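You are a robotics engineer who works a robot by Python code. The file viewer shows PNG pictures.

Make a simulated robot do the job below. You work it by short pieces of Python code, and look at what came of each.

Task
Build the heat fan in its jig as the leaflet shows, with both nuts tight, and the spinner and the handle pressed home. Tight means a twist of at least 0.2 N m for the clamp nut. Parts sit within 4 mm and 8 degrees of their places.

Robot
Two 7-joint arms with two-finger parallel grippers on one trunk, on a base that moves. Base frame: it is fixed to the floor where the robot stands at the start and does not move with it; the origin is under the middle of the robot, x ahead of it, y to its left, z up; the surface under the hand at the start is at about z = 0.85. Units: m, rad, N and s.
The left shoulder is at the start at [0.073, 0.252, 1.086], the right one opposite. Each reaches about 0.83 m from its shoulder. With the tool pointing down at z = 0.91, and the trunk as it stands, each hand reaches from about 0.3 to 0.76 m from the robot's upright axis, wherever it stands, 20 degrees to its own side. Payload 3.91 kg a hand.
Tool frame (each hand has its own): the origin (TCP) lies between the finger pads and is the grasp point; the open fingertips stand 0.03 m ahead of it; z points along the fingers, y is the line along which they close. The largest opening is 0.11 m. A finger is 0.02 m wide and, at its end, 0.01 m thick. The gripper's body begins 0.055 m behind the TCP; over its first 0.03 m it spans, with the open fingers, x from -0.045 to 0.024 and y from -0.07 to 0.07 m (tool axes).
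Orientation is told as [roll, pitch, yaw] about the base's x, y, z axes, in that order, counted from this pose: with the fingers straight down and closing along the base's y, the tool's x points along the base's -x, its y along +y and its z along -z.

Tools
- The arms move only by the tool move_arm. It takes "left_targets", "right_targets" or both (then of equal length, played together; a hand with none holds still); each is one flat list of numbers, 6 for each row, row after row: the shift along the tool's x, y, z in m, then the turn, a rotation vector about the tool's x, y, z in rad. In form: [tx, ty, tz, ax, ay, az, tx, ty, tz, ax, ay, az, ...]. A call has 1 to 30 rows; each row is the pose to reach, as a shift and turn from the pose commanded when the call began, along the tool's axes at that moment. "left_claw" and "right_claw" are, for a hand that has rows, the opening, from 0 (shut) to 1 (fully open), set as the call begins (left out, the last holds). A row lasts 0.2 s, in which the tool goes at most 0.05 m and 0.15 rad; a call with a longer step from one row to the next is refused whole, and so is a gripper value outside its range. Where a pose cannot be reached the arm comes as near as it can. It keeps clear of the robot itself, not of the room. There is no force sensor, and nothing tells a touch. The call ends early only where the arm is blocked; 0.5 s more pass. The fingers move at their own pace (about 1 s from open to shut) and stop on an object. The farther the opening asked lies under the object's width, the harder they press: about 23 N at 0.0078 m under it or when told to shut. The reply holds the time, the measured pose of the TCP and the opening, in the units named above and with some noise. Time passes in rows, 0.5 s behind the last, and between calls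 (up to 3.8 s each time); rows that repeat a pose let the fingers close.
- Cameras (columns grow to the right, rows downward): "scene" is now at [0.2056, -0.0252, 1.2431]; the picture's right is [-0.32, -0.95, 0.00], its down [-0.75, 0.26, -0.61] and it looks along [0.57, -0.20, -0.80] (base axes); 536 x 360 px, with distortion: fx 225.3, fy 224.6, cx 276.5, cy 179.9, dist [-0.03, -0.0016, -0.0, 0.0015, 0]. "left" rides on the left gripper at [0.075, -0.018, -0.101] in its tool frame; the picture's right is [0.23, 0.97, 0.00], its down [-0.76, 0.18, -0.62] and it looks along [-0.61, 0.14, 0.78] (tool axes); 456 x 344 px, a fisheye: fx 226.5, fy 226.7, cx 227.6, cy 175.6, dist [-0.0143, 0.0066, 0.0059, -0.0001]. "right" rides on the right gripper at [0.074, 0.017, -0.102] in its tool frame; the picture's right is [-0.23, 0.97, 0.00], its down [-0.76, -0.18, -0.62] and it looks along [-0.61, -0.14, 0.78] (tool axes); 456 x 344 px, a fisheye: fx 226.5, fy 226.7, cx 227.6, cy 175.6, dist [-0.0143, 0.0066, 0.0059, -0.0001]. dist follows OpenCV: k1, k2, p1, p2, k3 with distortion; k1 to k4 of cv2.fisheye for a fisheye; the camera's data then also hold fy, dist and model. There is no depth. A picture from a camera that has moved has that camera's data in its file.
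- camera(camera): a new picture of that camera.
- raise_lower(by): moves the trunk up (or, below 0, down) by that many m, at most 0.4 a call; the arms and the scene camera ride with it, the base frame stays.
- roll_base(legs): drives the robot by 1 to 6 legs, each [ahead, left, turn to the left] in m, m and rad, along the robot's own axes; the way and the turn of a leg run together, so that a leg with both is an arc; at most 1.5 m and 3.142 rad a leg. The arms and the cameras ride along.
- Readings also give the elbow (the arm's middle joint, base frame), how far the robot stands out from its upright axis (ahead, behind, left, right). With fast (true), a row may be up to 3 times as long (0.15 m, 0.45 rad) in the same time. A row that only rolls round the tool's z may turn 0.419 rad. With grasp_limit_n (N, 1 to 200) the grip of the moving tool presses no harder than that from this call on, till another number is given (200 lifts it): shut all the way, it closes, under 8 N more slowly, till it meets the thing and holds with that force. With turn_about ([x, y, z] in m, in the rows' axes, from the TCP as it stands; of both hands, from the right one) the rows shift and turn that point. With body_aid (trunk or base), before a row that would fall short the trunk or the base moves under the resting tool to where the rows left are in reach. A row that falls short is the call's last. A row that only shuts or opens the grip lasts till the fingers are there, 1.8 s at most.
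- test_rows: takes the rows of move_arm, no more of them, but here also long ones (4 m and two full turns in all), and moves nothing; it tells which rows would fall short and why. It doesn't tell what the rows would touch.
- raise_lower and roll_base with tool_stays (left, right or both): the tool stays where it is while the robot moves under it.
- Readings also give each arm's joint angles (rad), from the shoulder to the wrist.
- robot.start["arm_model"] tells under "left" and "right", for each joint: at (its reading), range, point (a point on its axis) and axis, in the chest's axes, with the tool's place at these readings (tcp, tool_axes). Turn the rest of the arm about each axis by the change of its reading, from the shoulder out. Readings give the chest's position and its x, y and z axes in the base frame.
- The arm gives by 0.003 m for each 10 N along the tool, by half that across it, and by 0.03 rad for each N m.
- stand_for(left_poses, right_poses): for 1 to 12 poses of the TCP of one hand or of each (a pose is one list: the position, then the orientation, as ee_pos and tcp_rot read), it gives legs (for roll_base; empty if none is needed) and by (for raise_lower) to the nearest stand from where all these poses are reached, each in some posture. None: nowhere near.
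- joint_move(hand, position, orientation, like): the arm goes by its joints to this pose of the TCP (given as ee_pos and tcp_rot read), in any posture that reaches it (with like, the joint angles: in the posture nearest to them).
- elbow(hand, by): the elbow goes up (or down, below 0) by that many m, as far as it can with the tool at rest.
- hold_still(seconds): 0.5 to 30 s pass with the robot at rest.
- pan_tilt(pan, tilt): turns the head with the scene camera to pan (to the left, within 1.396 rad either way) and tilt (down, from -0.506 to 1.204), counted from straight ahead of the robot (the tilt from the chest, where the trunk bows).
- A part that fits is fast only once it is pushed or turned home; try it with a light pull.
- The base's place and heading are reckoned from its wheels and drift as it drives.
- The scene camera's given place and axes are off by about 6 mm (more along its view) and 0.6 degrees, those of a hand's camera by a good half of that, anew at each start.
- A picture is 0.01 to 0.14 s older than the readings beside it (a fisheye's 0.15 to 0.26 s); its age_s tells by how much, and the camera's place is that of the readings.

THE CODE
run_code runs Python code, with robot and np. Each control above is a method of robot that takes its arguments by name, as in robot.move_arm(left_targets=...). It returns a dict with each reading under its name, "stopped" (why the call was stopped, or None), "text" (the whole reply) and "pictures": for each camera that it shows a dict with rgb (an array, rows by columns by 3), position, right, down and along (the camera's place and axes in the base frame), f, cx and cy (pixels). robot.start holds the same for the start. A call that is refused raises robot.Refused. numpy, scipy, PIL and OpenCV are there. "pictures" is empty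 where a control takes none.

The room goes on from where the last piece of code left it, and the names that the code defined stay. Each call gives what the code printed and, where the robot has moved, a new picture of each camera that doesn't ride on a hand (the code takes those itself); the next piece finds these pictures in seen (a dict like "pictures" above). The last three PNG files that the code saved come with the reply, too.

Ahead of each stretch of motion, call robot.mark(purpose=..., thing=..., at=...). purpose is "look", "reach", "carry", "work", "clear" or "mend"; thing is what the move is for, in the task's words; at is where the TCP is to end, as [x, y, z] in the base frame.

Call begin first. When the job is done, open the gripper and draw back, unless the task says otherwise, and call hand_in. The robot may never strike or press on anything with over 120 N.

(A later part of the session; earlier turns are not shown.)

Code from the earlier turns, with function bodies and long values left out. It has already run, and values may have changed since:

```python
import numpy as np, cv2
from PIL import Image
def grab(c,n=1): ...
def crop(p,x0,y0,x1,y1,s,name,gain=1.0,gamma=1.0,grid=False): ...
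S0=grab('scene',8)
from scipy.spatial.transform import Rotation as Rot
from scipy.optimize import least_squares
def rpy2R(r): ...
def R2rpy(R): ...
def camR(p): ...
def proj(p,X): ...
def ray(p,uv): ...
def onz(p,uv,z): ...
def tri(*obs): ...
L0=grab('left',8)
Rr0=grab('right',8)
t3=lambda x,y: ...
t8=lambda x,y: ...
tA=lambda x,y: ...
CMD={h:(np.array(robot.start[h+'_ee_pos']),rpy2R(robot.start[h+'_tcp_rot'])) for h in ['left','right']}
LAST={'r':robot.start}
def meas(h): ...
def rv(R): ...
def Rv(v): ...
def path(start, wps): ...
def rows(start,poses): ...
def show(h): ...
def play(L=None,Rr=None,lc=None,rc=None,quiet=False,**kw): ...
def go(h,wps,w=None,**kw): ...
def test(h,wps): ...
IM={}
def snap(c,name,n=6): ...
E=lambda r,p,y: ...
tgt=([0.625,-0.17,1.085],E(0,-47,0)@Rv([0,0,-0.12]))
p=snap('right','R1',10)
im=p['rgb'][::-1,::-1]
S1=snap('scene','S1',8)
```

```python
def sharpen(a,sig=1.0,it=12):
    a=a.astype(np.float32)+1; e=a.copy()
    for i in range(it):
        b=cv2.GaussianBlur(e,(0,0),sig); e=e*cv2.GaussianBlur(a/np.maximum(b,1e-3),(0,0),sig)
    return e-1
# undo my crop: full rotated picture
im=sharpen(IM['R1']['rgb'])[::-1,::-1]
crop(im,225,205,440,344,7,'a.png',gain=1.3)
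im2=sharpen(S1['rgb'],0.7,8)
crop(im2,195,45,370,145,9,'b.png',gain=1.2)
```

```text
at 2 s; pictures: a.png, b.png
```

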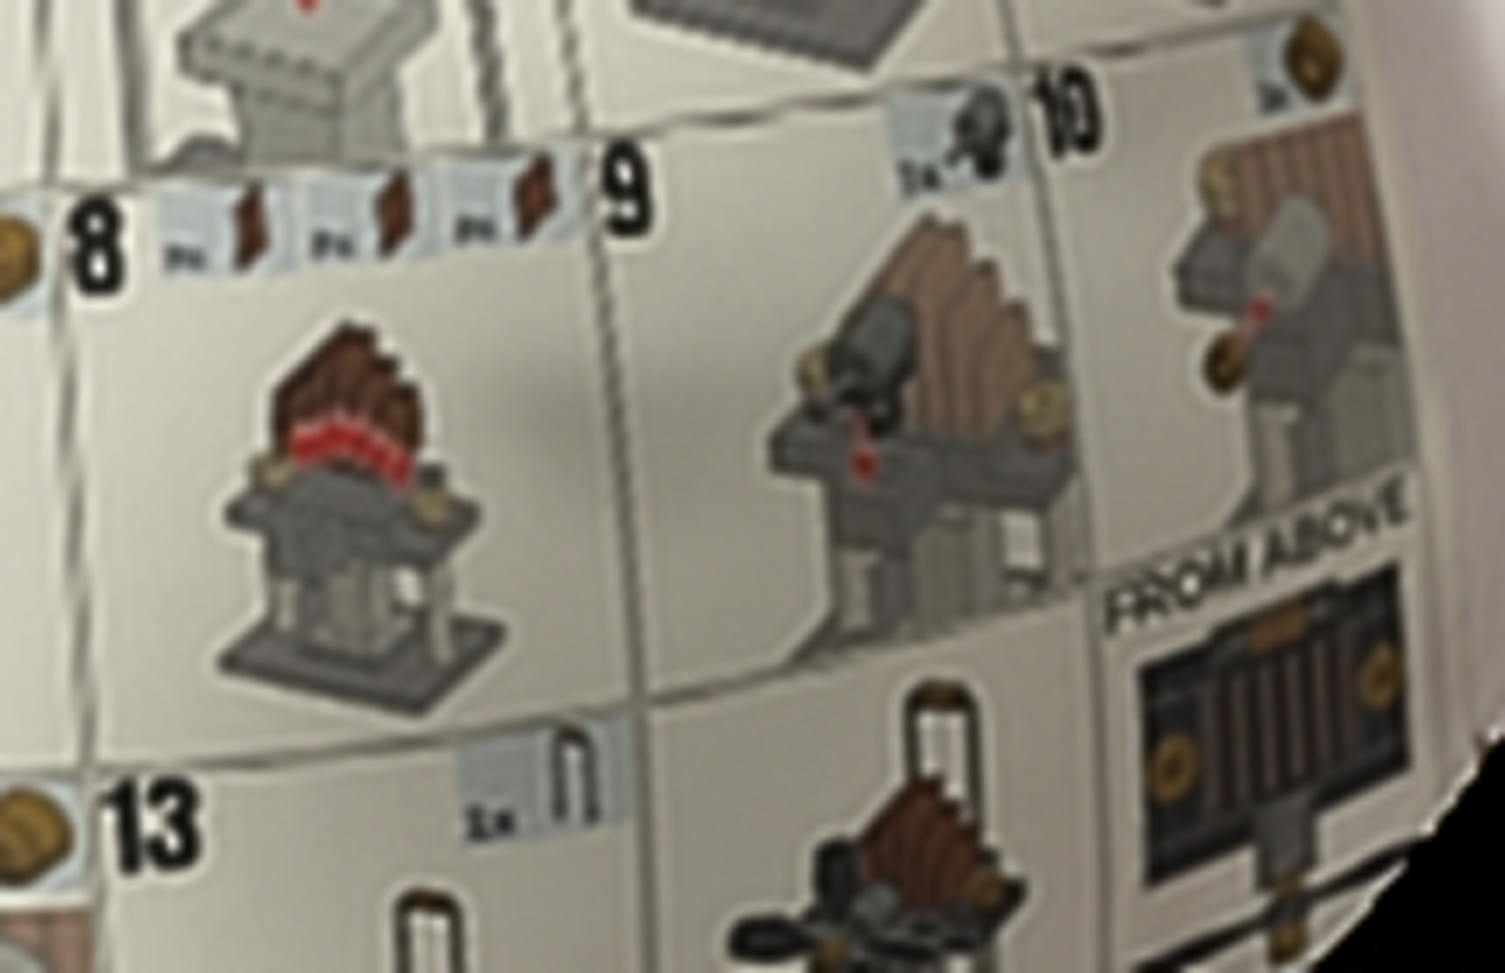

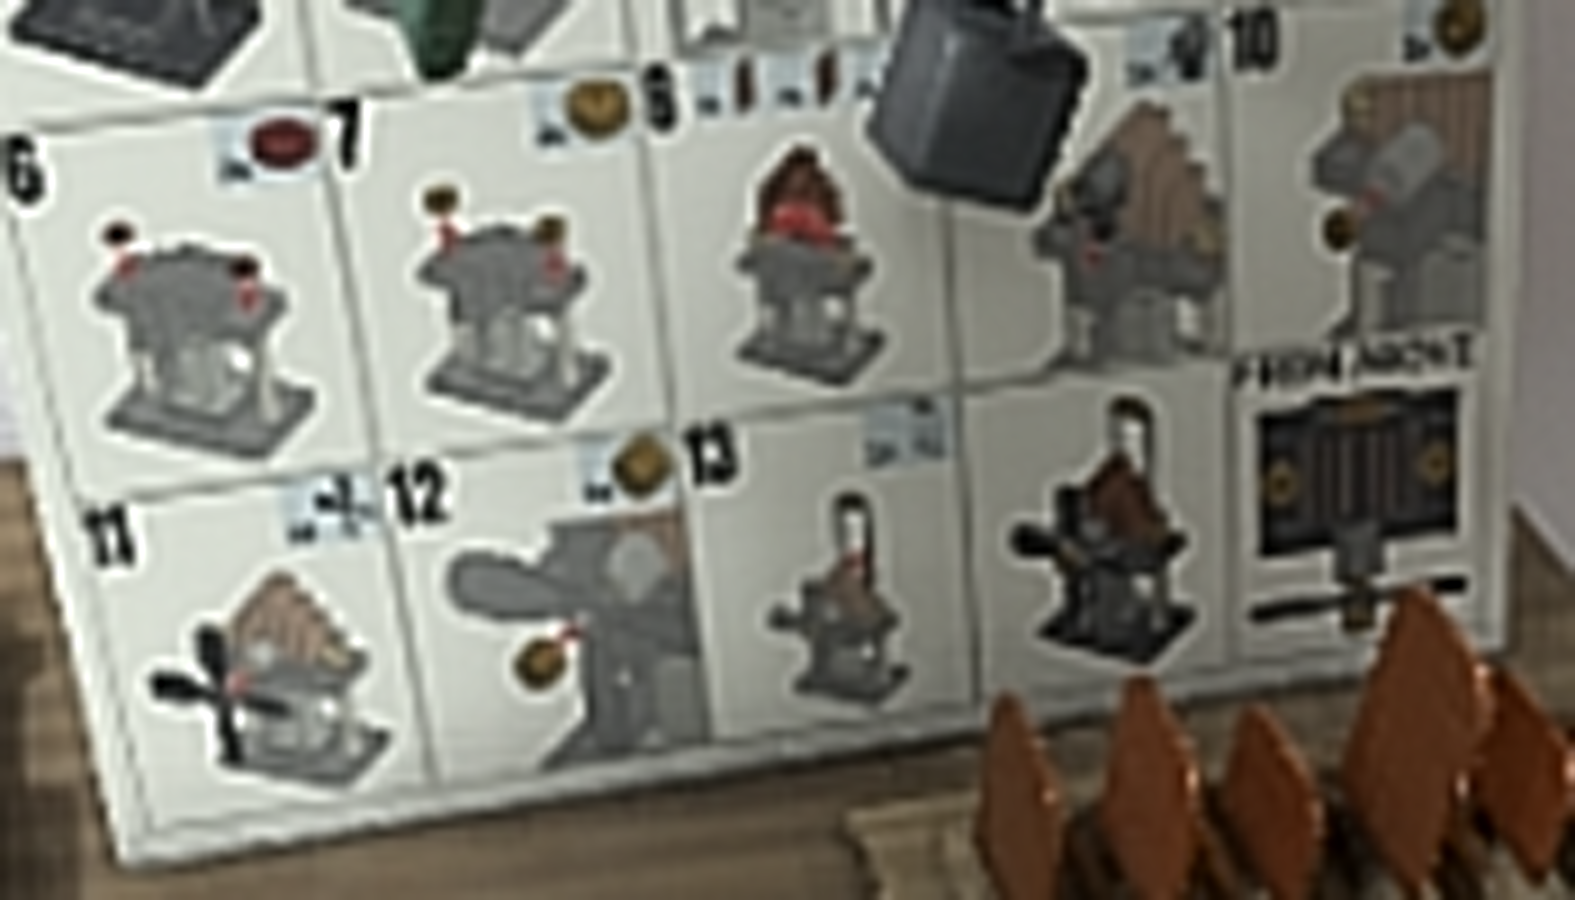

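```python
def cp(x0,y0,s): return lambda x,y:np.array([x0+(x+.5)/s-.5,y0+(y+.5)/s-.5])
tB=cp(140,30,6)
C=[tri((L0,tB(*a)),(S0,tA(*b))) for a,b in [((268,292),(653,704)),((465,382),(484,700)),((366,560),(532,581)),((180,468),(686,577))]]
for c in C: print(c)
C=np.array([onz(L0,tB(*a),0.954) for a in [(268,292),(465,382),(366,560),(180,468)]]); print(C,C.mean(0))
for i in range(4):
    d=C[(i+1)%4]-C[i]; print(np.linalg.norm(d),np.degrees(np.arctan2(d[1],d[0])))
for ya,pi in [(90,-47),(70,-45),(60,-40)]:
    test('right',[([0.39,-0.28,1.07],E(0,pi,ya))])
print(robot.stand_for(left_poses=[[0.755,0.215,0.96,0,0,0],[0.397,-0.02,1.1,0,0,0]])['text'])
print(robot.stand_for(left_poses=[[0.755,0.215,0.96,0,-0.5,0],[0.397,-0.02,1.1,0,-0.5,0]])['text'])
```

```text
(array([0.484 , 0.0693, 0.9572]), [1.0, 0.8])
(array([0.4933, 0.1117, 0.9642]), [1.6, 1.3])
(array([0.5375, 0.0996, 0.9634]), [1.4, 1.0])
(array([0.5245, 0.0566, 0.9627]), [1.6, 1.2])
[[0.4841 0.0699 0.954 ]
 [0.4955 0.1136 0.954 ]
 [0.5409 0.1008 0.954 ]
 [0.5269 0.0567 0.954 ]] [0.5118 0.0853 0.954 ]
0.04511472814461708 75.37833092687272
0.047167395713841764 -15.684849449380051
0.046284189420756634 -107.6078991586665
0.04479191989579425 162.8424761485701
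right hand would fall short: row 1 (row 1: joint 7 at its end (1 is at the shoulder); short by 0.128 m and 0.733 rad; another posture of the arm reaches the last pose; with body_aid the robot looks for a place from which the rows are in reach)
right hand would fall short: row 1 (row 1: joint 7 at its end (1 is at the shoulder); short by 0.085 m and 0.367 rad; another posture of the arm reaches the last pose; with body_aid the robot looks for a place from which the rows are in reach)
right hand would fall short: row 1 (row 1: joint 6, 7 at its end (1 is at the shoulder); short by 0.033 m and 0.122 rad; another posture of the arm reaches the last pose; with body_aid the robot looks for a place from which the rows are in reach)
legs: [[0.075, 0.0, 0.0], [0.0, 0.0, -0.524]]
by: 0.1
legs: [[0.075, 0.0, 0.0], [0.0, 0.0, -0.262]]
by: 0.1
at 2 s; pictures: scene
```

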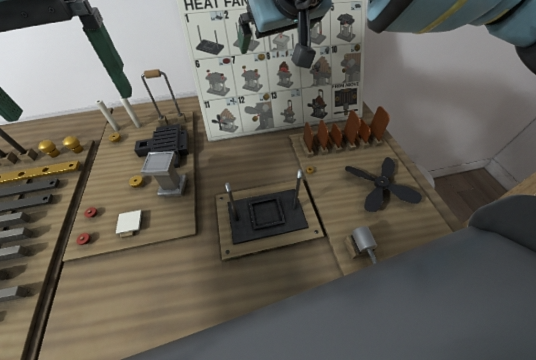

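```python
AM=robot.start['arm_model']
def chest():
    r=LAST['r']; return np.array(r['chest position']),np.array(r['chest axes']).T
def fk(h,q,ch=None,pts=False):
    m=AM[h]; T=np.eye(4); P=[]
    for i in range(7):
        a=np.array(m['axis'][i],float); a/=np.linalg.norm(a); p=np.array(m['point'][i])
        P.append((T@np.r_[p,1])[:3])
        R=Rv(a*(q[i]-m['at'][i])); A=np.eye(4); A[:3,:3]=R; A[:3,3]=p-R@p; T=T@A
    cp_,cR=ch if ch is not None else chest()
    p=cp_+cR@(T@np.r_[m['tcp'],1])[:3]; R=cR@T[:3,:3]@np.array(m['tool_axes']).T
    if pts: return p,R,np.array([cp_+cR@x for x in P])
    return p,R
for h in ['left','right']:
    p,R,PP=fk(h,LAST['r'][h+'_joint angles'],pts=True); print(p,meas(h)[0],rv(R@meas(h)[1].T)); print(PP)
def ik(h,p,R,q0,ch=None,reg=0.002):
    rg=np.array(AM[h]['range']); q0=np.clip(q0,rg[:,0]+1e-3,rg[:,1]-1e-3)
    def f(q):
        a,b=fk(h,q,ch); return np.r_[(a-p)*5,rv(b@R.T),reg*(q-q0)]
    s=least_squares(f,q0,bounds=(rg[:,0],rg[:,1]))
    a,b=fk(h,s.x,ch); return s.x,np.linalg.norm(a-p),np.linalg.norm(rv(b@R.T))
def iks(h,p,R,n=25,ch=None):
    rg=np.array(AM[h]['range']); rng=np.random.default_rng(0); out=[]
    for i in range(n):
        q,e1,e2=ik(h,np.array(p,float),R,rng.uniform(rg[:,0],rg[:,1]),ch)
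        if e1<1e-3 and e2<5e-3: out.append(q)
    return out
print(LAST['r']['text'])
for q in iks('right',[0.39,-0.28,1.07],E(0,-47,90)): print(np.round(q,2),fk('right',q,pts=True)[2][3])
```

```text
[0.4831 0.1252 1.125 ] [0.4823 0.1253 1.1247] [ 0.0006  0.0015 -0.001 ]
[[0.0735 0.1822 1.087 ]
 [0.0735 0.2522 1.087 ]
 [0.1596 0.2972 1.1102]
 [0.37   0.3771 1.1774]
 [0.4241 0.3049 1.2266]
 [0.4834 0.1251 1.315 ]
 [0.4833 0.1252 1.26  ]]
[ 0.6262 -0.171   1.0859] [ 0.626  -0.1708  1.0865] [ 0.0005 -0.0002 -0.0007]
[[ 0.0735 -0.1818  1.087 ]
 [ 0.0735 -0.2518  1.087 ]
 [ 0.1481 -0.3144  1.1087]
 [ 0.34   -0.4375  1.1656]
 [ 0.4051 -0.3609  1.1871]
 [ 0.4877 -0.1712  1.216 ]
 [ 0.5279 -0.1711  1.1784]]
time_s: 1.9
left_ee_pos: [0.4823, 0.1253, 1.1247]
left_tcp_rot: [0.0, 0.0, 0.001]
left_opening: 0.11
left_joint angles: [2.37, 0.468, -1.229, 1.616, 1.854, -2.009, 1.253]
left_elbow: [0.3675, 0.3766, 1.1789]
right_ee_pos: [0.626, -0.1708, 1.0865]
right_tcp_rot: [-0.128, -0.808, 0.178]
right_opening: 0.1096
right_joint angles: [2.391, 0.679, -1.548, 1.817, -2.053, 1.375, -2.082]
right_elbow: [0.3412, -0.4389, 1.1674]
right joints allow a turn about the tool's z of: [5.76, -1.047]
trunk travel left (down, up): [-0.35, 0.164]
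robot x, y, heading: [-0.002, 0.0023, 0.002]
stands out: [0.659, 0.306, 0.452, 0.502]
chest position: [0.0563, 0.0002, 1.0972]
chest axes: [[0.86, 0.0, -0.5104], [0.0, 1.0, 0.0], [0.5104, 0.0, 0.86]]
head pan, tilt: [-0.328, 0.92]
[ 2.57  1.44 -1.7   2.08 -0.71  1.3   2.23] [ 0.1392 -0.5782  1.1156]
[ 2.97 -0.38  2.13  2.08 -2.04 -1.91 -2.89] [ 0.2932 -0.1508  1.3177]
[ 2.97 -0.38  2.13  2.08 -2.04 -1.91 -2.89] [ 0.2932 -0.1507  1.3177]
[-0.33  1.71  1.18  2.08 -0.69  1.28  2.2 ] [ 0.1361 -0.5779  1.1251]
[ 1.36  1.24 -0.3   2.08 -0.92  1.54  2.46] [ 0.1773 -0.5642  1.0295]
[ 0.45  2.56 -0.2   2.08 -2.86 -1.06 -1.97] [ 0.1259 -0.4405  1.3578]
[ 0.45  2.57 -0.21  2.08 -2.85 -1.07 -1.98] [ 0.1266 -0.4382  1.3592]
[ 1.32  1.2  -0.24  2.08  2.2  -1.58 -0.65] [ 0.1843 -0.5593  1.0172]
[ 0.47  2.47 -0.15  2.08  0.18  1.04  1.28] [ 0.1196 -0.4628  1.342 ]
[ 2.14  1.44 -1.24  2.08 -0.76  1.34  2.28] [ 0.1452 -0.578   1.0991]
[-0.03  1.73  0.84  2.08 -0.65  1.25  2.16] [ 0.1311 -0.5765  1.1411]
[ 1.27  0.74  0.11  2.08  2.   -2.01 -0.4 ] [ 0.2583 -0.4798  0.9272]
[ 2.94 -0.4   2.1   2.08  1.12  1.95  0.23] [ 0.2986 -0.1455  1.31  ]
[ 1.27  0.74  0.11  2.08  2.   -2.01 -0.4 ] [ 0.2583 -0.4798  0.9272]
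[ 0.01  1.74  0.8   2.08  2.5  -1.24 -0.99] [ 0.1305 -0.5762  1.1434]
[ 2.81  1.44 -1.97  2.08 -0.69  1.28  2.2 ] [ 0.136  -0.5779  1.1253]
[ 2.94 -0.4   2.1   2.08  1.12  1.94  0.23] [ 0.2986 -0.1455  1.31  ]
[-0.78  1.7   1.66  2.08  2.41 -1.32 -0.89] [ 0.142  -0.5782  1.108 ]
[ 2.18  1.44 -1.28  2.08 -0.75  1.34  2.27] [ 0.1446 -0.5781  1.1007]
at 2 s; pictures: none, as the robot has not moved
```

```python
parkR=([0.40,-0.31,1.06],E(55,0,0))
mid=([0.50,-0.27,1.10],E(25,-22,0))
test('right',[mid,parkR])
robot.mark(purpose='reach',thing='column',at=[0.512,0.085,0.97])
pr=path(CMD['right'],[mid,parkR])
pl=path(CMD['left'],[([0.512,0.085,1.025],E(0,0,-16),0.11/len(pr)*1.05)])
play(L=pl,Rr=pr,lc=0.08/0.11)
L1=snap('left','L1'); R2=snap('right','R2'); S2=snap('scene','S2')
crop(L1,0,0,456,260,3,'a.png',grid=20); crop(R2,0,0,456,260,3,'b.png',grid=20)
```

```text
every row is in reach
left t 4.5 pos [0.5136 0.086  1.0259] err mm [1.6 1.  0.9] rot err [ 0.0004 -0.0022 -0.0007] open 0.0801 q [2.327, 0.415, -1.482, 1.609, 1.778, -1.738, 0.941] 
right t 4.5 pos [ 0.4012 -0.3115  1.0591] err mm [ 1.2 -1.5 -0.9] rot err [ 0.0021 -0.004  -0.001 ] open 0.1096 q [2.07, 1.504, -1.276, 1.988, -0.628, 1.323, -2.655]
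at 5 s; pictures: scene, a.png, b.png
```

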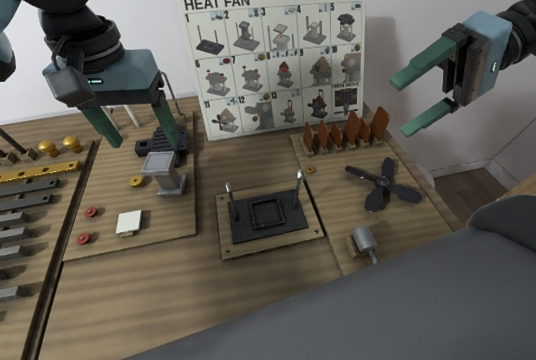

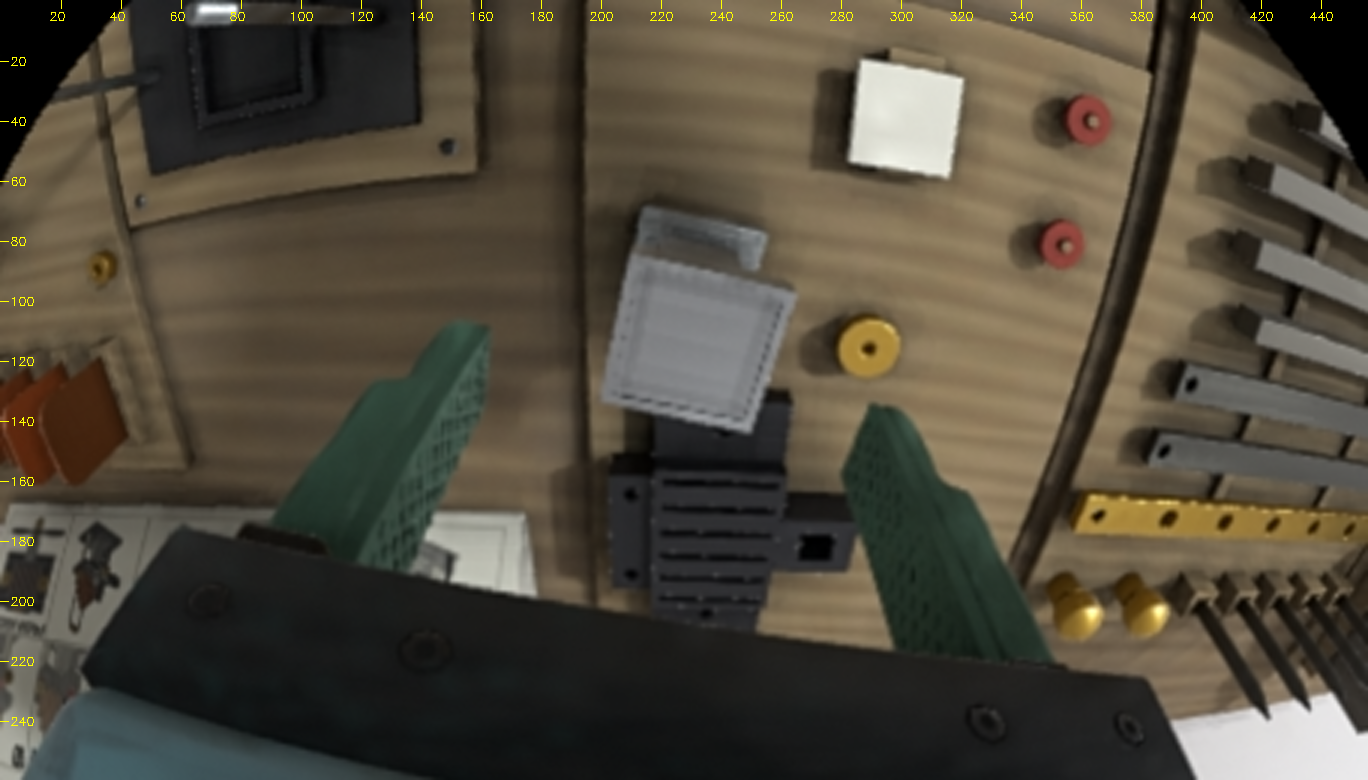

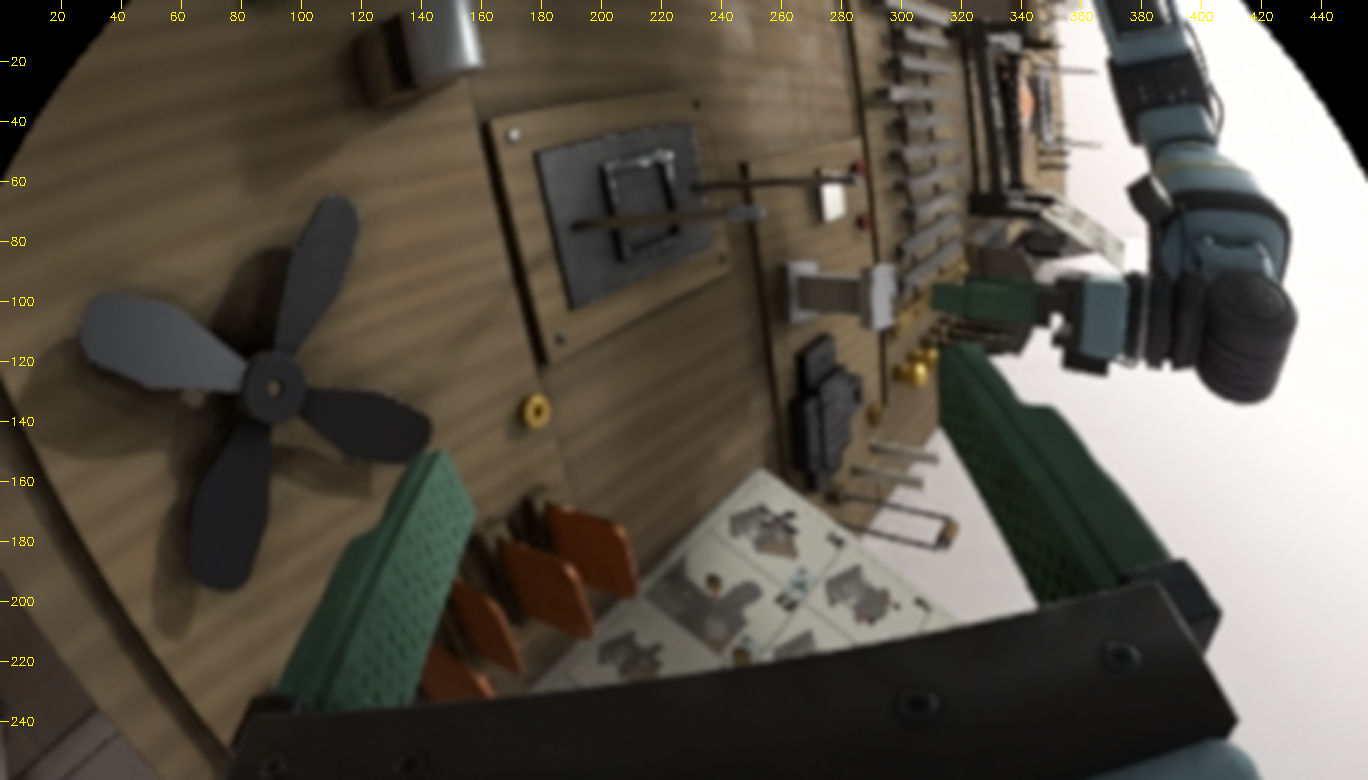

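```python
for k,p in IM.items():
    if p['cam']!='scene':
        t,R=p['tcp']; print(k,R.T@(p['position']-t),(R.T@camR(p)).T.ravel())
    else: print(k,p['position'],p['along'],p['right'])
for i in range(3):
    p=robot.camera(camera='left')['pictures']['left']; print(p['position'],p['along'],p['right'],p['age_s'])
print(L1['position'],L1['along'],L1['right'])
print(LAST['r']['text'])
```

```text
S0 [ 0.2056 -0.0252  1.2431] [ 0.5729 -0.1956 -0.7959] [-0.3231 -0.9464  0.    ]
L0 [ 0.0748 -0.0186 -0.1027] [ 0.2289  0.9735  0.0013 -0.761   0.1798 -0.6234 -0.607   0.1417  0.7819]
R0 [ 0.075   0.0164 -0.1017] [-0.2266  0.974   0.002  -0.7612 -0.1758 -0.6243 -0.6077 -0.143   0.7812]
R1 [ 0.0748  0.0169 -0.1019] [-0.226   0.9741  0.0029 -0.7623 -0.175  -0.6232 -0.6066 -0.143   0.7821]
S1 [ 0.2054 -0.0252  1.2439] [ 0.5729 -0.1956 -0.7959] [-0.3231 -0.9464  0.0001]
L1 [ 0.075  -0.0176 -0.1011] [ 0.2282  0.9736  0.0003 -0.7617  0.1787 -0.6228 -0.6064  0.1419  0.7824]
R2 [ 0.0746  0.0186 -0.1023] [-0.2275  0.9738  0.0004 -0.763  -0.178  -0.6214 -0.605  -0.1417  0.7835]
S2 [ 0.2055 -0.025   1.2438] [ 0.5729 -0.1956 -0.796 ] [-0.323  -0.9464  0.0001]
[0.4364 0.0898 1.1268] [ 0.6237 -0.0309 -0.7811] [0.0498 0.9988 0.0003] 0.229
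[0.4364 0.0898 1.1268] [ 0.6237 -0.0309 -0.7811] [0.0498 0.9988 0.0003] 0.229
[0.4364 0.0898 1.1268] [ 0.6237 -0.0309 -0.7811] [0.0498 0.9988 0.0003] 0.229
[0.4364 0.0898 1.1268] [ 0.6237 -0.0309 -0.7811] [0.0498 0.9988 0.0003]
time_s: 4.5
left_ee_pos: [0.5136, 0.086, 1.0259]
left_tcp_rot: [0.001, -0.002, -0.28]
left_opening: 0.0801
left_joint angles: [2.327, 0.415, -1.482, 1.609, 1.778, -1.738, 0.941]
left_elbow: [0.3831, 0.3578, 1.1611]
right_ee_pos: [0.4012, -0.3115, 1.0591]
right_tcp_rot: [0.962, -0.004, -0.001]
right_opening: 0.1096
right_joint angles: [2.07, 1.504, -1.276, 1.988, -0.628, 1.323, -2.655]
right_elbow: [0.1247, -0.5791, 1.0962]
left joints allow a turn about the tool's z of: [3.84, -2.094]
right joints allow a turn about the tool's z of: [5.585, -0.349]
trunk travel left (down, up): [-0.35, 0.164]
robot x, y, heading: [-0.002, 0.0023, 0.002]
stands out: [0.561, 0.306, 0.425, 0.648]
chest position: [0.0564, 0.0004, 1.0971]
chest axes: [[0.8599, 0.0, -0.5105], [0.0, 1.0, -0.0001], [0.5105, 0.0001, 0.8599]]
head pan, tilt: [-0.328, 0.92]
at 5 s; pictures: none, as the robot has not moved
```

```python
DEL={c:np.zeros(6) for c in ['scene','left','right']}
def cor(p,D=None):
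    d=(D or DEL)[p['cam']]; R=camR(p); q=dict(p); q['position']=p['position']+R@d[:3]; R2_=R@Rv(d[3:])
    q['right'],q['down'],q['along']=R2_.T; return q
def K(n): return cor(IM[n])
def mount(h):
    ts=[];rs=[]
    for p in IM.values():
        if p['cam']==h:
            t,R=p['tcp']; ts.append(R.T@(p['position']-t)); rs.append(R.T@camR(p))
    return np.mean(ts,0),Rot.from_matrix(rs).mean().as_matrix()
def tcp_of(p):
    if isinstance(p,str): p=IM[p]
    t,M=mount(p['cam']); R=camR(p)@M.T; return p['position']-R@t,R
OBS={}
def add(name,**kw):
    for k,v in kw.items(): OBS.setdefault(name,{})[k]=np.array(v,float)
add('sFL',S0=t3(664,596),L0=t3(453,126),R0=t3(977,256),L1=t3(447,146),R2=t3(722,259))
add('sFR',L0=t3(209,94),R0=t3(731,269),L1=t3(140,201),R2=t3(560,339))
add('sNL',S0=t3(683,756),R0=t3(979,87),R2=t3(696,104))
add('sNR',S0=t3(949,695),R0=t3(711,94),R2=t3(514,134))
add('wN',S0=tA(131,1098),L0=tB(1004,243),R0=t3(1268,229),L1=t3(1093,120))
add('wF',S0=tA(176,938),L0=tB(920,416),R0=t3(1255,294),L1=t3(1067,246))
add('n1',S0=tA(452,750),L0=tB(585,502),L1=t3(868,348))
add('n2',S0=tA(322,486),L0=tB(626,965),R0=t3(1188,514))
add('collar',S0=t3(931,507),L0=t3(159,135),R0=t3(683,318),L1=t3(99,267),R2=t3(539,411))
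add('prop',S0=t3(1148,544),R0=t3(455,246),R2=t3(274,388))
add('socket',S0=tA(499,533),L0=tB(448,788),L1=t3(815,547))
add('hh1',S0=tA(732,547),L0=tB(191,640),L1=t3(630,494))
add('hh2',S0=tA(734,467),L0=tB(164,769),L1=t3(631,574))
for i,(a,b,c) in enumerate([((268,292),(653,704),(632,251)),((465,382),(484,700),(796,292)),((366,560),(532,581),(750,433)),((180,468),(686,577),(601,402))]):
    add('col%d'%i,L0=tB(*a),S0=tA(*b),L1=t3(*c))
for i,(a,b,c) in enumerate([((666,90),(473,1046),(861,59)),((815,148),(333,1068),(964,77)),((756,285),(352,951),(948,179)),((611,231),(488,928),(847,161))]):
    add('mod%d'%i,L0=tB(*a),S0=tA(*b),L1=t3(*c))
add('lfBL',S0=t3(627,421),R0=t3(972,479),L0=t3(432,409),L1=t3(527,513),R2=t3(763,469))
XP={}
def projv(p,pos,R,X):
    q=dict(p); q['position']=pos; q['right'],q['down'],q['along']=R.T; return proj(q,X)
def BA(OBS,verbose=True,fs=0.5,extra=None):
    from scipy.sparse import lil_matrix
    names=[n for n in OBS if len(OBS[n])>=2]; cams=['scene','left','right']
    X0=np.array([tri(*[(K(k),uv) for k,uv in OBS[n].items()])[0] for n in names])
    by={}
    for i,n in enumerate(names):
        for k,uv in OBS[n].items(): by.setdefault(k,[]).append((i,uv))
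    by={k:(np.array([a for a,b in v]),np.array([b for a,b in v])) for k,v in by.items()}
    sig=np.r_[[.006]*3,[.0105]*3,[.003]*3,[.005]*3,[.003]*3,[.005]*3]
    def f(x):
        D={c:x[6*i:6*i+6]*1e-3 for i,c in enumerate(cams)}; X=X0+x[18:].reshape(-1,3)*1e-3
        o=[(proj(cor(IM[k],D),X[ix])-uv).ravel() for k,(ix,uv) in by.items()]
        return np.concatenate(o+[x[:18]*1e-3/sig*0.4])
    m=sum(len(v[0]) for v in by.values())*2+18; A=lil_matrix((m,18+3*len(names))); r=0
    for k,(ix,uv) in by.items():
        c=cams.index(IM[k]['cam'])
        for i in ix:
            A[r:r+2,6*c:6*c+6]=1; A[r:r+2,18+3*i:21+3*i]=1; r+=2
    for i in range(18): A[r+i,i]=1
    x0=np.r_[np.concatenate([DEL[c] for c in cams])*1e3,np.zeros(3*len(names))]
    from scipy.optimize._numdiff import approx_derivative,group_columns
    import scipy.sparse as sp, scipy.sparse.linalg as spl
    g=group_columns(A); x=x0
    for it in range(12):
        e=f(x); J=approx_derivative(f,x,method='2-point',abs_step=1e-3,sparsity=(A,g))
        n2=np.repeat((e[:-18].reshape(-1,2)**2).sum(1),2); w=np.r_[1/(1+n2/fs**2) if it>2 else 1/np.sqrt(1+n2/fs**2),np.ones(18)]
        H=(J.T@sp.diags(w)@J+1e-6*sp.eye(len(x))).tocsc(); x=x-spl.spsolve(H,J.T@(w*e))
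    e=f(x)
    for i,c in enumerate(cams): DEL[c]=x[6*i:6*i+6]*1e-3
    for n,X in zip(names,X0+x[18:].reshape(-1,3)*1e-3): XP[n]=X
    cov=spl.splu(H).solve(np.eye(len(x))[:,:18])[:18]; sd=np.sqrt(np.diag(cov))*0.4
    if verbose:
        for i,c in enumerate(cams): print(c,np.round(DEL[c]*1e3,2),'sd',np.round(sd[6*i:6*i+6],2))
        r=0
        for k,(ix,uv) in by.items():
            ee=e[r:r+2*len(ix)].reshape(-1,2); r+=2*len(ix); print(k,len(ix),'med %.2f'%np.median(np.linalg.norm(ee,axis=1)),np.round(np.median(ee,0),2),end=' | ')
        print()
BA(OBS)
for n in OBS: print(n,XP[n],{k:float(np.round(np.linalg.norm(proj(K(k),XP[n])[0]-uv),1)) for k,uv in OBS[n].items()})
```

```text
scene [ 1.    3.19 -4.2  -3.22  5.47  3.62] sd [2.19 2.18 1.81 4.31 4.08 3.22]
left [-0.8   7.1   7.06 -5.93  6.4   7.05] sd [1.52 1.28 1.43 3.04 3.13 2.96]
right [-1.39  2.16  2.32 -4.23  2.3   3.3 ] sd [1.73 1.72 1.7  2.83 3.25 2.85]
S0 21 med 0.09 [0. 0.] | L0 19 med 0.17 [ 0.09 -0.  ] | R0 10 med 0.28 [0.08 0.06] | L1 18 med 0.15 [-0.05  0.03] | R2 7 med 0.18 [ 0.03 -0.06] | 
sFL [ 0.4667 -0.0011  0.8612] {'S0': 0.8, 'L0': 0.4, 'R0': 0.3, 'L1': 0.1, 'R2': 0.8}
sFR [ 0.4519 -0.1628  0.8589] {'L0': 0.3, 'R0': 0.7, 'L1': 0.1, 'R2': 0.1}
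sNL [0.3555 0.0112 0.8592] {'S0': 0.2, 'R0': 0.2, 'R2': 0.0}
sNR [ 0.3392 -0.1502  0.8603] {'S0': 0.1, 'R0': 0.2, 'R2': 0.2}
wN [0.4545 0.2487 0.8771] {'S0': 0.1, 'L0': 0.1, 'R0': 0.2, 'L1': 0.0}
wF [0.5088 0.2434 0.8773] {'S0': 0.1, 'L0': 0.2, 'R0': 0.4, 'L1': 0.5}
n1 [0.5575 0.1597 0.8787] {'S0': 0.1, 'L0': 0.2, 'L1': 0.2}
n2 [0.7208 0.2171 0.8785] {'S0': 0.2, 'L0': 0.2, 'R0': 0.3}
collar [ 0.4753 -0.1982  0.866 ] {'S0': 0.3, 'L0': 0.3, 'R0': 0.5, 'L1': 0.2, 'R2': 0.3}
prop [ 0.3864 -0.3179  0.8806] {'S0': 0.3, 'R0': 0.3, 'R2': 0.0}
socket [0.654  0.1416 0.888 ] {'S0': 0.1, 'L0': 0.2, 'L1': 0.2}
hh1 [0.6219 0.0579 0.8831] {'S0': 0.0, 'L0': 0.1, 'L1': 0.1}
hh2 [0.6705 0.0534 0.8822] {'S0': 0.1, 'L0': 0.1, 'L1': 0.1}
col0 [0.4978 0.0731 0.9384] {'L0': 1.0, 'S0': 0.0, 'L1': 0.1}
col1 [0.5099 0.1183 0.9446] {'L0': 0.5, 'S0': 0.0, 'L1': 0.2}
col2 [0.5562 0.1051 0.9443] {'L0': 0.2, 'S0': 0.1, 'L1': 0.2}
col3 [0.5436 0.0597 0.9423] {'L0': 1.0, 'S0': 0.3, 'L1': 0.2}
mod0 [0.4427 0.1536 0.8722] {'L0': 0.9, 'S0': 0.1, 'L1': 0.1}
mod1 [0.446 0.192 0.876] {'L0': 0.2, 'S0': 0.1, 'L1': 0.1}
mod2 [0.4864 0.1881 0.8761] {'L0': 0.0, 'S0': 0.6, 'L1': 0.2}
mod3 [0.482  0.1482 0.8753] {'L0': 0.2, 'S0': 0.1, 'L1': 0.1}
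lfBL [ 0.6516 -0.0024  0.8562] {'S0': 0.0, 'R0': 0.7, 'L0': 1.7, 'L1': 2.0, 'R2': 0.5}
at 5 s; pictures: none, as the robot has not moved
```

```python
def view(n,x0,y0,x1,y1,s,name,lines=(),pts=(),gain=1.0,gamma=0.8,grid=10,sh=0,ret=False):
    p=K(n); a=p['rgb']
    if sh: a=sharpen(a,sh,10)
    x0,y0=max(0,int(x0)),max(0,int(y0)); x1,y1=min(a.shape[1],int(x1)),min(a.shape[0],int(y1))
    a=np.clip(a.astype(np.float32)*gain/255,0,1)**gamma*255
    b=np.clip(cv2.resize(a[y0:y1,x0:x1],None,fx=s,fy=s,interpolation=cv2.INTER_CUBIC),0,255).astype(np.uint8).copy()
    cols=[(255,0,0),(0,255,255),(255,255,0),(255,0,255),(0,255,0),(255,128,0)]
    T=lambda uv:((uv-[x0,y0]+0.5)*s-0.5)
    for i,l in enumerate(lines):
        col=cols[0]
        if isinstance(l,tuple): l,ci=l; col=cols[ci]
        l=np.array(l,float)
        if len(l)<12: l=np.concatenate([np.linspace(l[j],l[j+1],6) for j in range(len(l)-1)])
        cv2.polylines(b,[np.round(T(proj(p,l))*16).astype(np.int32)],False,col,1,cv2.LINE_AA,4)
    for X in pts:
        u=T(proj(p,X))[0]; cv2.drawMarker(b,tuple(int(round(v)) for v in u),cols[1],cv2.MARKER_CROSS,9,1)
    if grid:
        for x in range((x0//grid+1)*grid,x1,grid):
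            X=int((x-x0+0.5)*s); cv2.line(b,(X,0),(X,8),(255,255,0),1); cv2.putText(b,str(x),(X-12,20),0,0.4,(255,255,0),1)
        for y in range((y0//grid+1)*grid,y1,grid):
            Y=int((y-y0+0.5)*s); cv2.line(b,(0,Y),(8,Y),(255,255,0),1); cv2.putText(b,str(y),(10,Y+4),0,0.4,(255,255,0),1)
    if ret: return b
    Image.fromarray(b).save(name)
def tile(ims,name,axis=1):
    if axis==1:
        H=max(i.shape[0] for i in ims); ims=[np.pad(i,((0,H-i.shape[0]),(0,4),(0,0))) for i in ims]
    else:
        W=max(i.shape[1] for i in ims); ims=[np.pad(i,((0,4),(0,W-i.shape[1]),(0,0))) for i in ims]
    b=np.concatenate(ims,axis)
    if name is None: return b
    Image.fromarray(b).save(name)
def fingers(t,R,w,ci=0):
    o=[]
    for s in (1,-1):
        o.append(([t+R@np.array(v) for v in [(.01,s*w/2,-.03),(.01,s*w/2,.03),(-.01,s*w/2,.03),(-.01,s*w/2,-.03)]],ci))
        o.append(([t+R@np.array(v) for v in [(.01,s*w/2,.03),(.01,s*(w/2+.01),.03),(.01,s*(w/2+.01),.01)]],ci))
    return o
a=[]
for n in ['L0','L1']:
    t,R=tcp_of(n); a.append(view(n,80,90,370,225,5,None,lines=fingers(t,R,IM[n]['open']),gamma=0.6,ret=True))
tile(a,'a.png',0)
t,R=tcp_of('R2'); view('R2',90,100,390,240,5,'b.png',lines=fingers(t,R,0.11),gamma=0.6)
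```

```text
at 5 s; pictures: a.png, b.png
```

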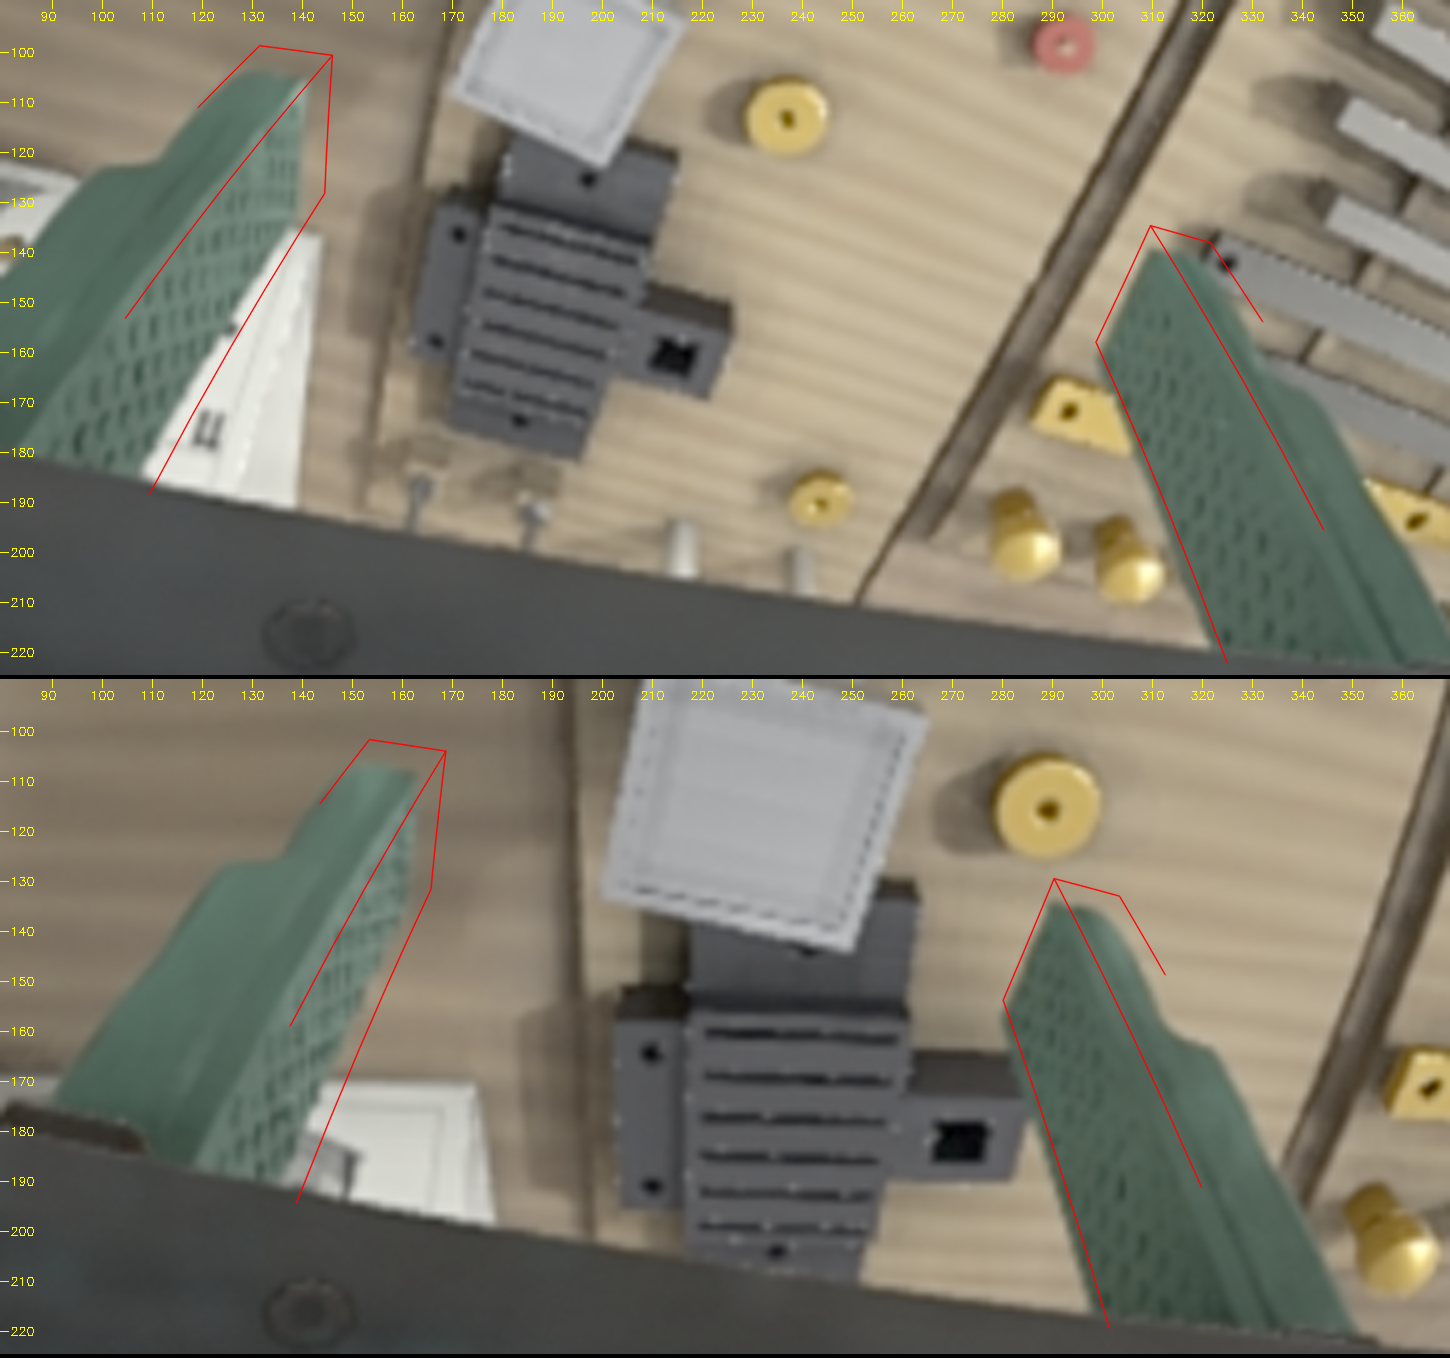

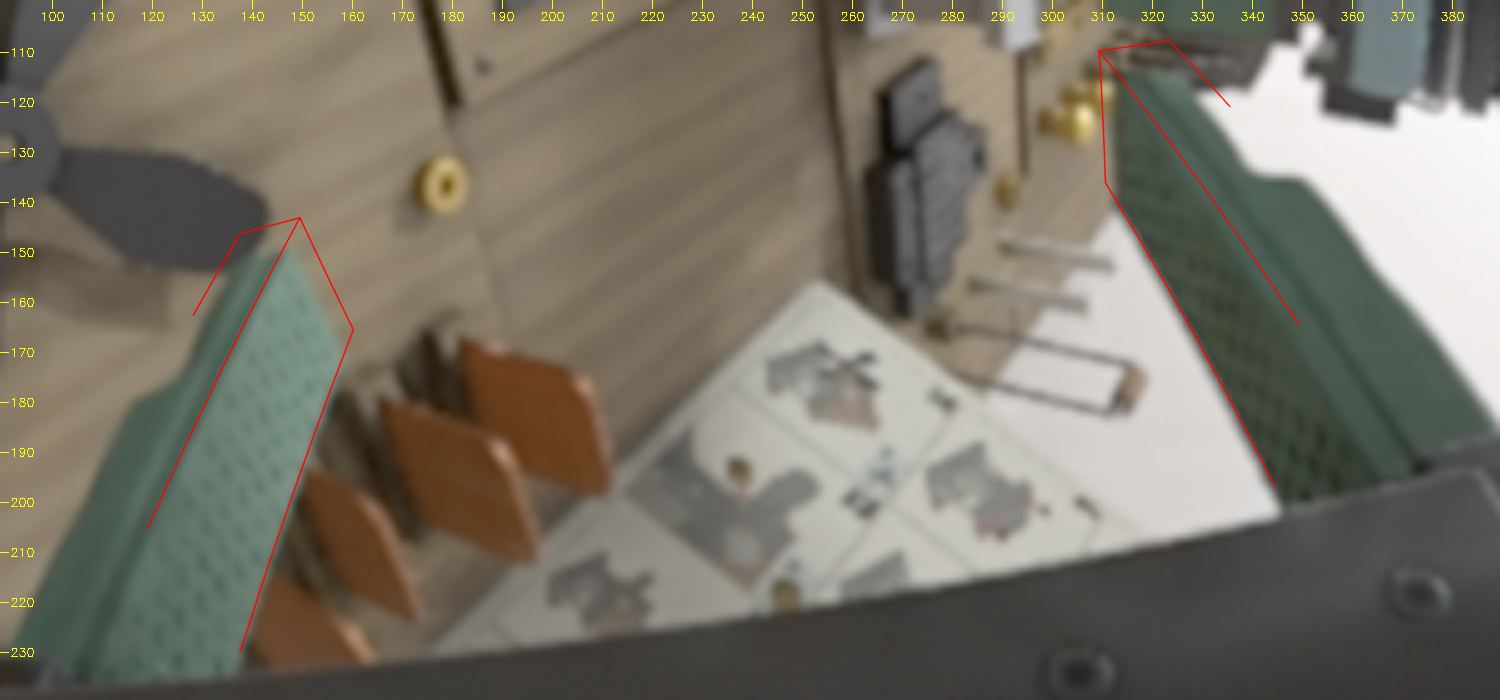

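```python
from scipy.ndimage import map_coordinates
def gray(n):
    p=IM[n]
    if 'g' not in p: p['g']=np.log(p['rgb'].mean(2)+12).astype(np.float32)
    return p['g']
def handmask(n):
    # True where the room is seen (not own gripper, not the rim)
    p=IM[n]
    if 'm' in p: return p['m']
    H,W=p['rgb'].shape[:2]; m=np.ones((H,W),np.uint8); a=p['rgb']
    green=((a[...,1]>a[...,0]*1.12+3)&(a[...,1]>a[...,2]*1.02)).astype(np.uint8)
    m[cv2.dilate(cv2.morphologyEx(green,cv2.MORPH_OPEN,np.ones((3,3))),np.ones((5,5)))>0]=0
    if p['cam']=='left': poly=[(0,230),(35,175),(50,165),(75,168),(140,186),(250,206),(385,218),(405,265),(456,344),(0,344)]
    elif p['cam']=='right': poly=[(0,344),(65,275),(80,228),(160,230),(260,214),(375,185),(400,183),(415,240),(456,300),(456,344)]
    else: poly=[(110,360),(465,222),(475,200),(536,190),(536,360)]
    cv2.fillPoly(m,[np.array(poly,np.int32)],0)
    if p['cam']!='scene':
        yy,xx=np.mgrid[:H,:W]; m[np.hypot(xx-227.6,yy-175.6)>243]=0
    p['m']=m; return m
def basis(nv):
    nv=np.array(nv,float); nv/=np.linalg.norm(nv); a=np.cross([0,1.,0],nv); a/=np.linalg.norm(a); return a,np.cross(nv,a)
def patch(n,X,a,b,h,pitch):
    g=np.arange(-h,h+1)*pitch; U,V=np.meshgrid(g,g)
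    uv=proj(K(n),X+U.reshape(-1,1)*a+V.reshape(-1,1)*b)
    v=map_coordinates(gray(n),[uv[:,1],uv[:,0]],order=3,prefilter=False,mode='nearest').reshape(U.shape)
    ok=map_coordinates(handmask(n),[uv[:,1],uv[:,0]],order=0,cval=0).reshape(U.shape)
    return v.astype(np.float32),ok
def foot(n,X,a,b):
    u=proj(K(n),[X,X+a*1e-3,X+b*1e-3]); s=np.linalg.svd(u[1:]-u[0])[1]; return 1e-3/s[1],1e-3/s[0]
def match(ref,n,X,nv,size,search=3,thr=0.88):
    a,b=basis(nv); c=K(n)
    if (X-c['position'])@c['along']<0.03: return None
    f1=foot(ref,X,a,b); f2=foot(n,X,a,b); fm=max(f1[0],f2[0])
    if size/fm<2.5: return None
    pitch=min(f1[1],f2[1])*0.7; pitch=max(pitch,fm*0.3); h=int(size/pitch); sr=int(search*f2[0]/pitch)+2
    T,o1=patch(ref,X,a,b,h,pitch); I,o2=patch(n,X,a,b,h+sr,pitch)
    if o1.min()==0 or o2[sr-1:-sr+1,sr-1:-sr+1].min()==0: return None
    if f1[0]<fm*0.9: T=cv2.GaussianBlur(T,(0,0),0.8*np.sqrt(fm**2-f1[0]**2)/pitch)
    if f2[0]<fm*0.9: I=cv2.GaussianBlur(I,(0,0),0.8*np.sqrt(fm**2-f2[0]**2)/pitch)
    S=cv2.matchTemplate(I,T,cv2.TM_CCOEFF_NORMED); j,i=np.unravel_index(S.argmax(),S.shape)
    if S[j,i]<thr or min(i,j)==0 or max(i,j)==2*sr: return None
    g=np.array([S[j,i+1]-S[j,i-1],S[j+1,i]-S[j-1,i]])/2; hxy=(S[j+1,i+1]+S[j-1,i-1]-S[j+1,i-1]-S[j-1,i+1])/4
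    Hh=np.array([[S[j,i+1]-2*S[j,i]+S[j,i-1],hxy],[hxy,S[j+1,i]-2*S[j,i]+S[j-1,i]]]); ev=np.linalg.eigvalsh(-Hh)
    if ev[0]<=0 or ev[0]/ev[1]<0.15: return None
    d=np.array([i,j])-sr-np.linalg.solve(Hh,g)
    return proj(c,X+(d[0]*a+d[1]*b)*pitch)[0],S[j,i]
def automatch(ref,others,plane=None,zs=None,roi=None,tag='',npx=6,N=150,q=0.02,search=2.5):
    m=cv2.erode(handmask(ref),np.ones((2*npx+1,2*npx+1))).copy()
    if roi is not None:
        mm=np.zeros_like(m); cv2.fillPoly(mm,[np.array(roi,np.int32)],1); m&=mm
    cs=cv2.goodFeaturesToTrack(cv2.GaussianBlur(gray(ref),(0,0),1.0),N,q,npx,mask=m,blockSize=5)
    cnt=0; c=K(ref)
    for k,uv in enumerate(cs.reshape(-1,2)):
        d=ray(c,uv); best=None
        for (P0,nv) in ([plane] if plane is not None else [(np.array([0,0,z]),np.array([0,0,1.])) for z in zs]):
            t=(P0-c['position'])@nv/(d@nv)
            if t<0.03 or t>0.6: continue
            X=c['position']+d*t; size=npx*t/226; o={};sc=0
            for n in others:
                r=match(ref,n,X,nv,size,search)
                if r: o[n]=r[0]; sc+=r[1]-0.8
            if o and (best is None or sc>best[0]): best=(sc,o)
        if best:
            OBS['%s%s_%d'%(tag,ref,k)]=dict(best[1],**{ref:uv.astype(float)}); cnt+=1
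    print(ref,tag,'matched',cnt)
# leaflet plane from a few hand-picked marks
t4=lambda x,y:np.array([455-((x+.5)/4-.5),343-(100+(y+.5)/4-.5)])
S2c=lambda x,y:t8(x,y)
add('n6',S0=t8(180,505),R1=t4(405,563)); add('n13',S0=t8(793,760),R1=t4(988,893),R0=t3(766,609)); add('n5',S0=t8(1260,53),R1=t4(1437,217))
add('n11',S0=t8(255,835),R1=t4(410,857),R0=t3(980,583),L0=t3(365,527)); add('n2_',S0=t8(412,115),R1=t4(663,274)); add('n10',S0=t8(1275,392),R1=t4(1510,485))
BA(OBS)
def fitplane(P):
    P=np.array(P); c=P.mean(0); nv=np.linalg.svd(P-c)[2][2]; return c,nv*np.sign(nv[2]),(P-c)@nv
c,nv,e=fitplane([XP[k] for k in ['n6','n13','n5','n11','n2_','n10','lfBL']]); print(c,nv,e); LEAF=(c,nv)
```

```text
scene [ 0.77  4.56 -4.99 -0.52  6.11  4.63] sd [1.84 1.71 1.24 3.46 3.37 2.2 ]
left [-0.78  6.92  6.6  -6.47  6.38  7.84] sd [1.24 1.2  1.06 2.48 2.76 2.42]
right [-1.3   1.41  2.01 -4.98  2.71  3.78] sd [1.47 1.26 0.92 2.36 2.26 2.46]
S0 27 med 0.09 [ 0.01 -0.  ] | L0 20 med 0.18 [0.07 0.  ] | R0 12 med 0.25 [ 0.04 -0.03] | L1 18 med 0.15 [-0.06  0.04] | R2 7 med 0.16 [ 0.03 -0.04] | R1 6 med 0.10 [0.01 0.01] | 
[ 0.7066 -0.1473  0.9879] [-0.8774  0.0883  0.4716] [-0.0001  0.0001 -0.0014 -0.0007  0.0009  0.0011  0.0001]
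at 5 s; pictures: none, as the robot has not moved
```

```python
import time; t0=time.time()
automatch('S2',['R0','R1','R2','L0','L1'],plane=LEAF,roi=[(185,0),(362,0),(360,100),(300,120),(210,135)],tag='lf',npx=7)
automatch('S2',['R0','R2','L0','L1'],zs=[0.856,0.864,0.872,0.88,0.888],roi=[(0,150),(205,120),(300,150),(400,150),(450,230),(0,330)],tag='h',npx=5,N=80)
automatch('L1',['L0','S2'],zs=[0.856,0.866,0.876,0.886,0.94],tag='h',npx=6,N=100)
automatch('R2',['R0','S2'],zs=[0.856,0.866,0.876],roi=[(10,20),(250,20),(250,140),(10,210)],tag='h',npx=8,N=60)
print(time.time()-t0); BA(OBS)
for n in ['sFL','sFR','sNL','sNR','col0','col1','col2','col3','mod0','mod1','mod2','mod3','lfBL']: print(n,XP[n])
a=[]
for n in ['L0','L1']:
    t,R=tcp_of(n); a.append(view(n,80,90,370,225,5,None,lines=fingers(t,R,IM[n]['open']),gamma=0.6,ret=True))
tile(a,'a.png',0)
```

```text
S2 lf matched 58
S2 h matched 29
L1 h matched 73
R2 h matched 16
5.02850079536438
scene [ 2.86  6.7  -3.93  1.46  1.11  6.62] sd [1.06 0.93 0.61 1.82 1.76 1.41]
left [-0.87  6.42  6.32 -7.06  8.4   9.89] sd [0.79 0.63 0.69 1.64 1.71 1.51]
right [-2.66 -2.12  3.08 -9.99  7.34  5.77] sd [0.73 0.64 0.53 1.26 1.43 1.57]
S0 27 med 0.17 [-0.05  0.06] | L0 88 med 0.21 [0.05 0.02] | R0 68 med 0.22 [0.   0.08] | L1 101 med 0.13 [-0.04 -0.01] | R2 46 med 0.15 [ 0.05 -0.02] | R1 47 med 0.05 [-0.   -0.03] | S2 134 med 0.15 [ 0.   -0.01] | 
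sFL [ 0.4659 -0.0002  0.8612]
sFR [ 0.4508 -0.161   0.8592]
sNL [0.3548 0.0115 0.8601]
sNR [ 0.3382 -0.1489  0.8611]
col0 [0.4974 0.0736 0.9375]
col1 [0.5096 0.119  0.9436]
col2 [0.5559 0.1057 0.9439]
col3 [0.5433 0.0601 0.9416]
mod0 [0.4421 0.1545 0.8715]
mod1 [0.4455 0.1931 0.8754]
mod2 [0.4859 0.1892 0.8758]
mod3 [0.4815 0.1491 0.8746]
lfBL [ 0.6507 -0.0019  0.8567]
at 5 s; pictures: a.png
```

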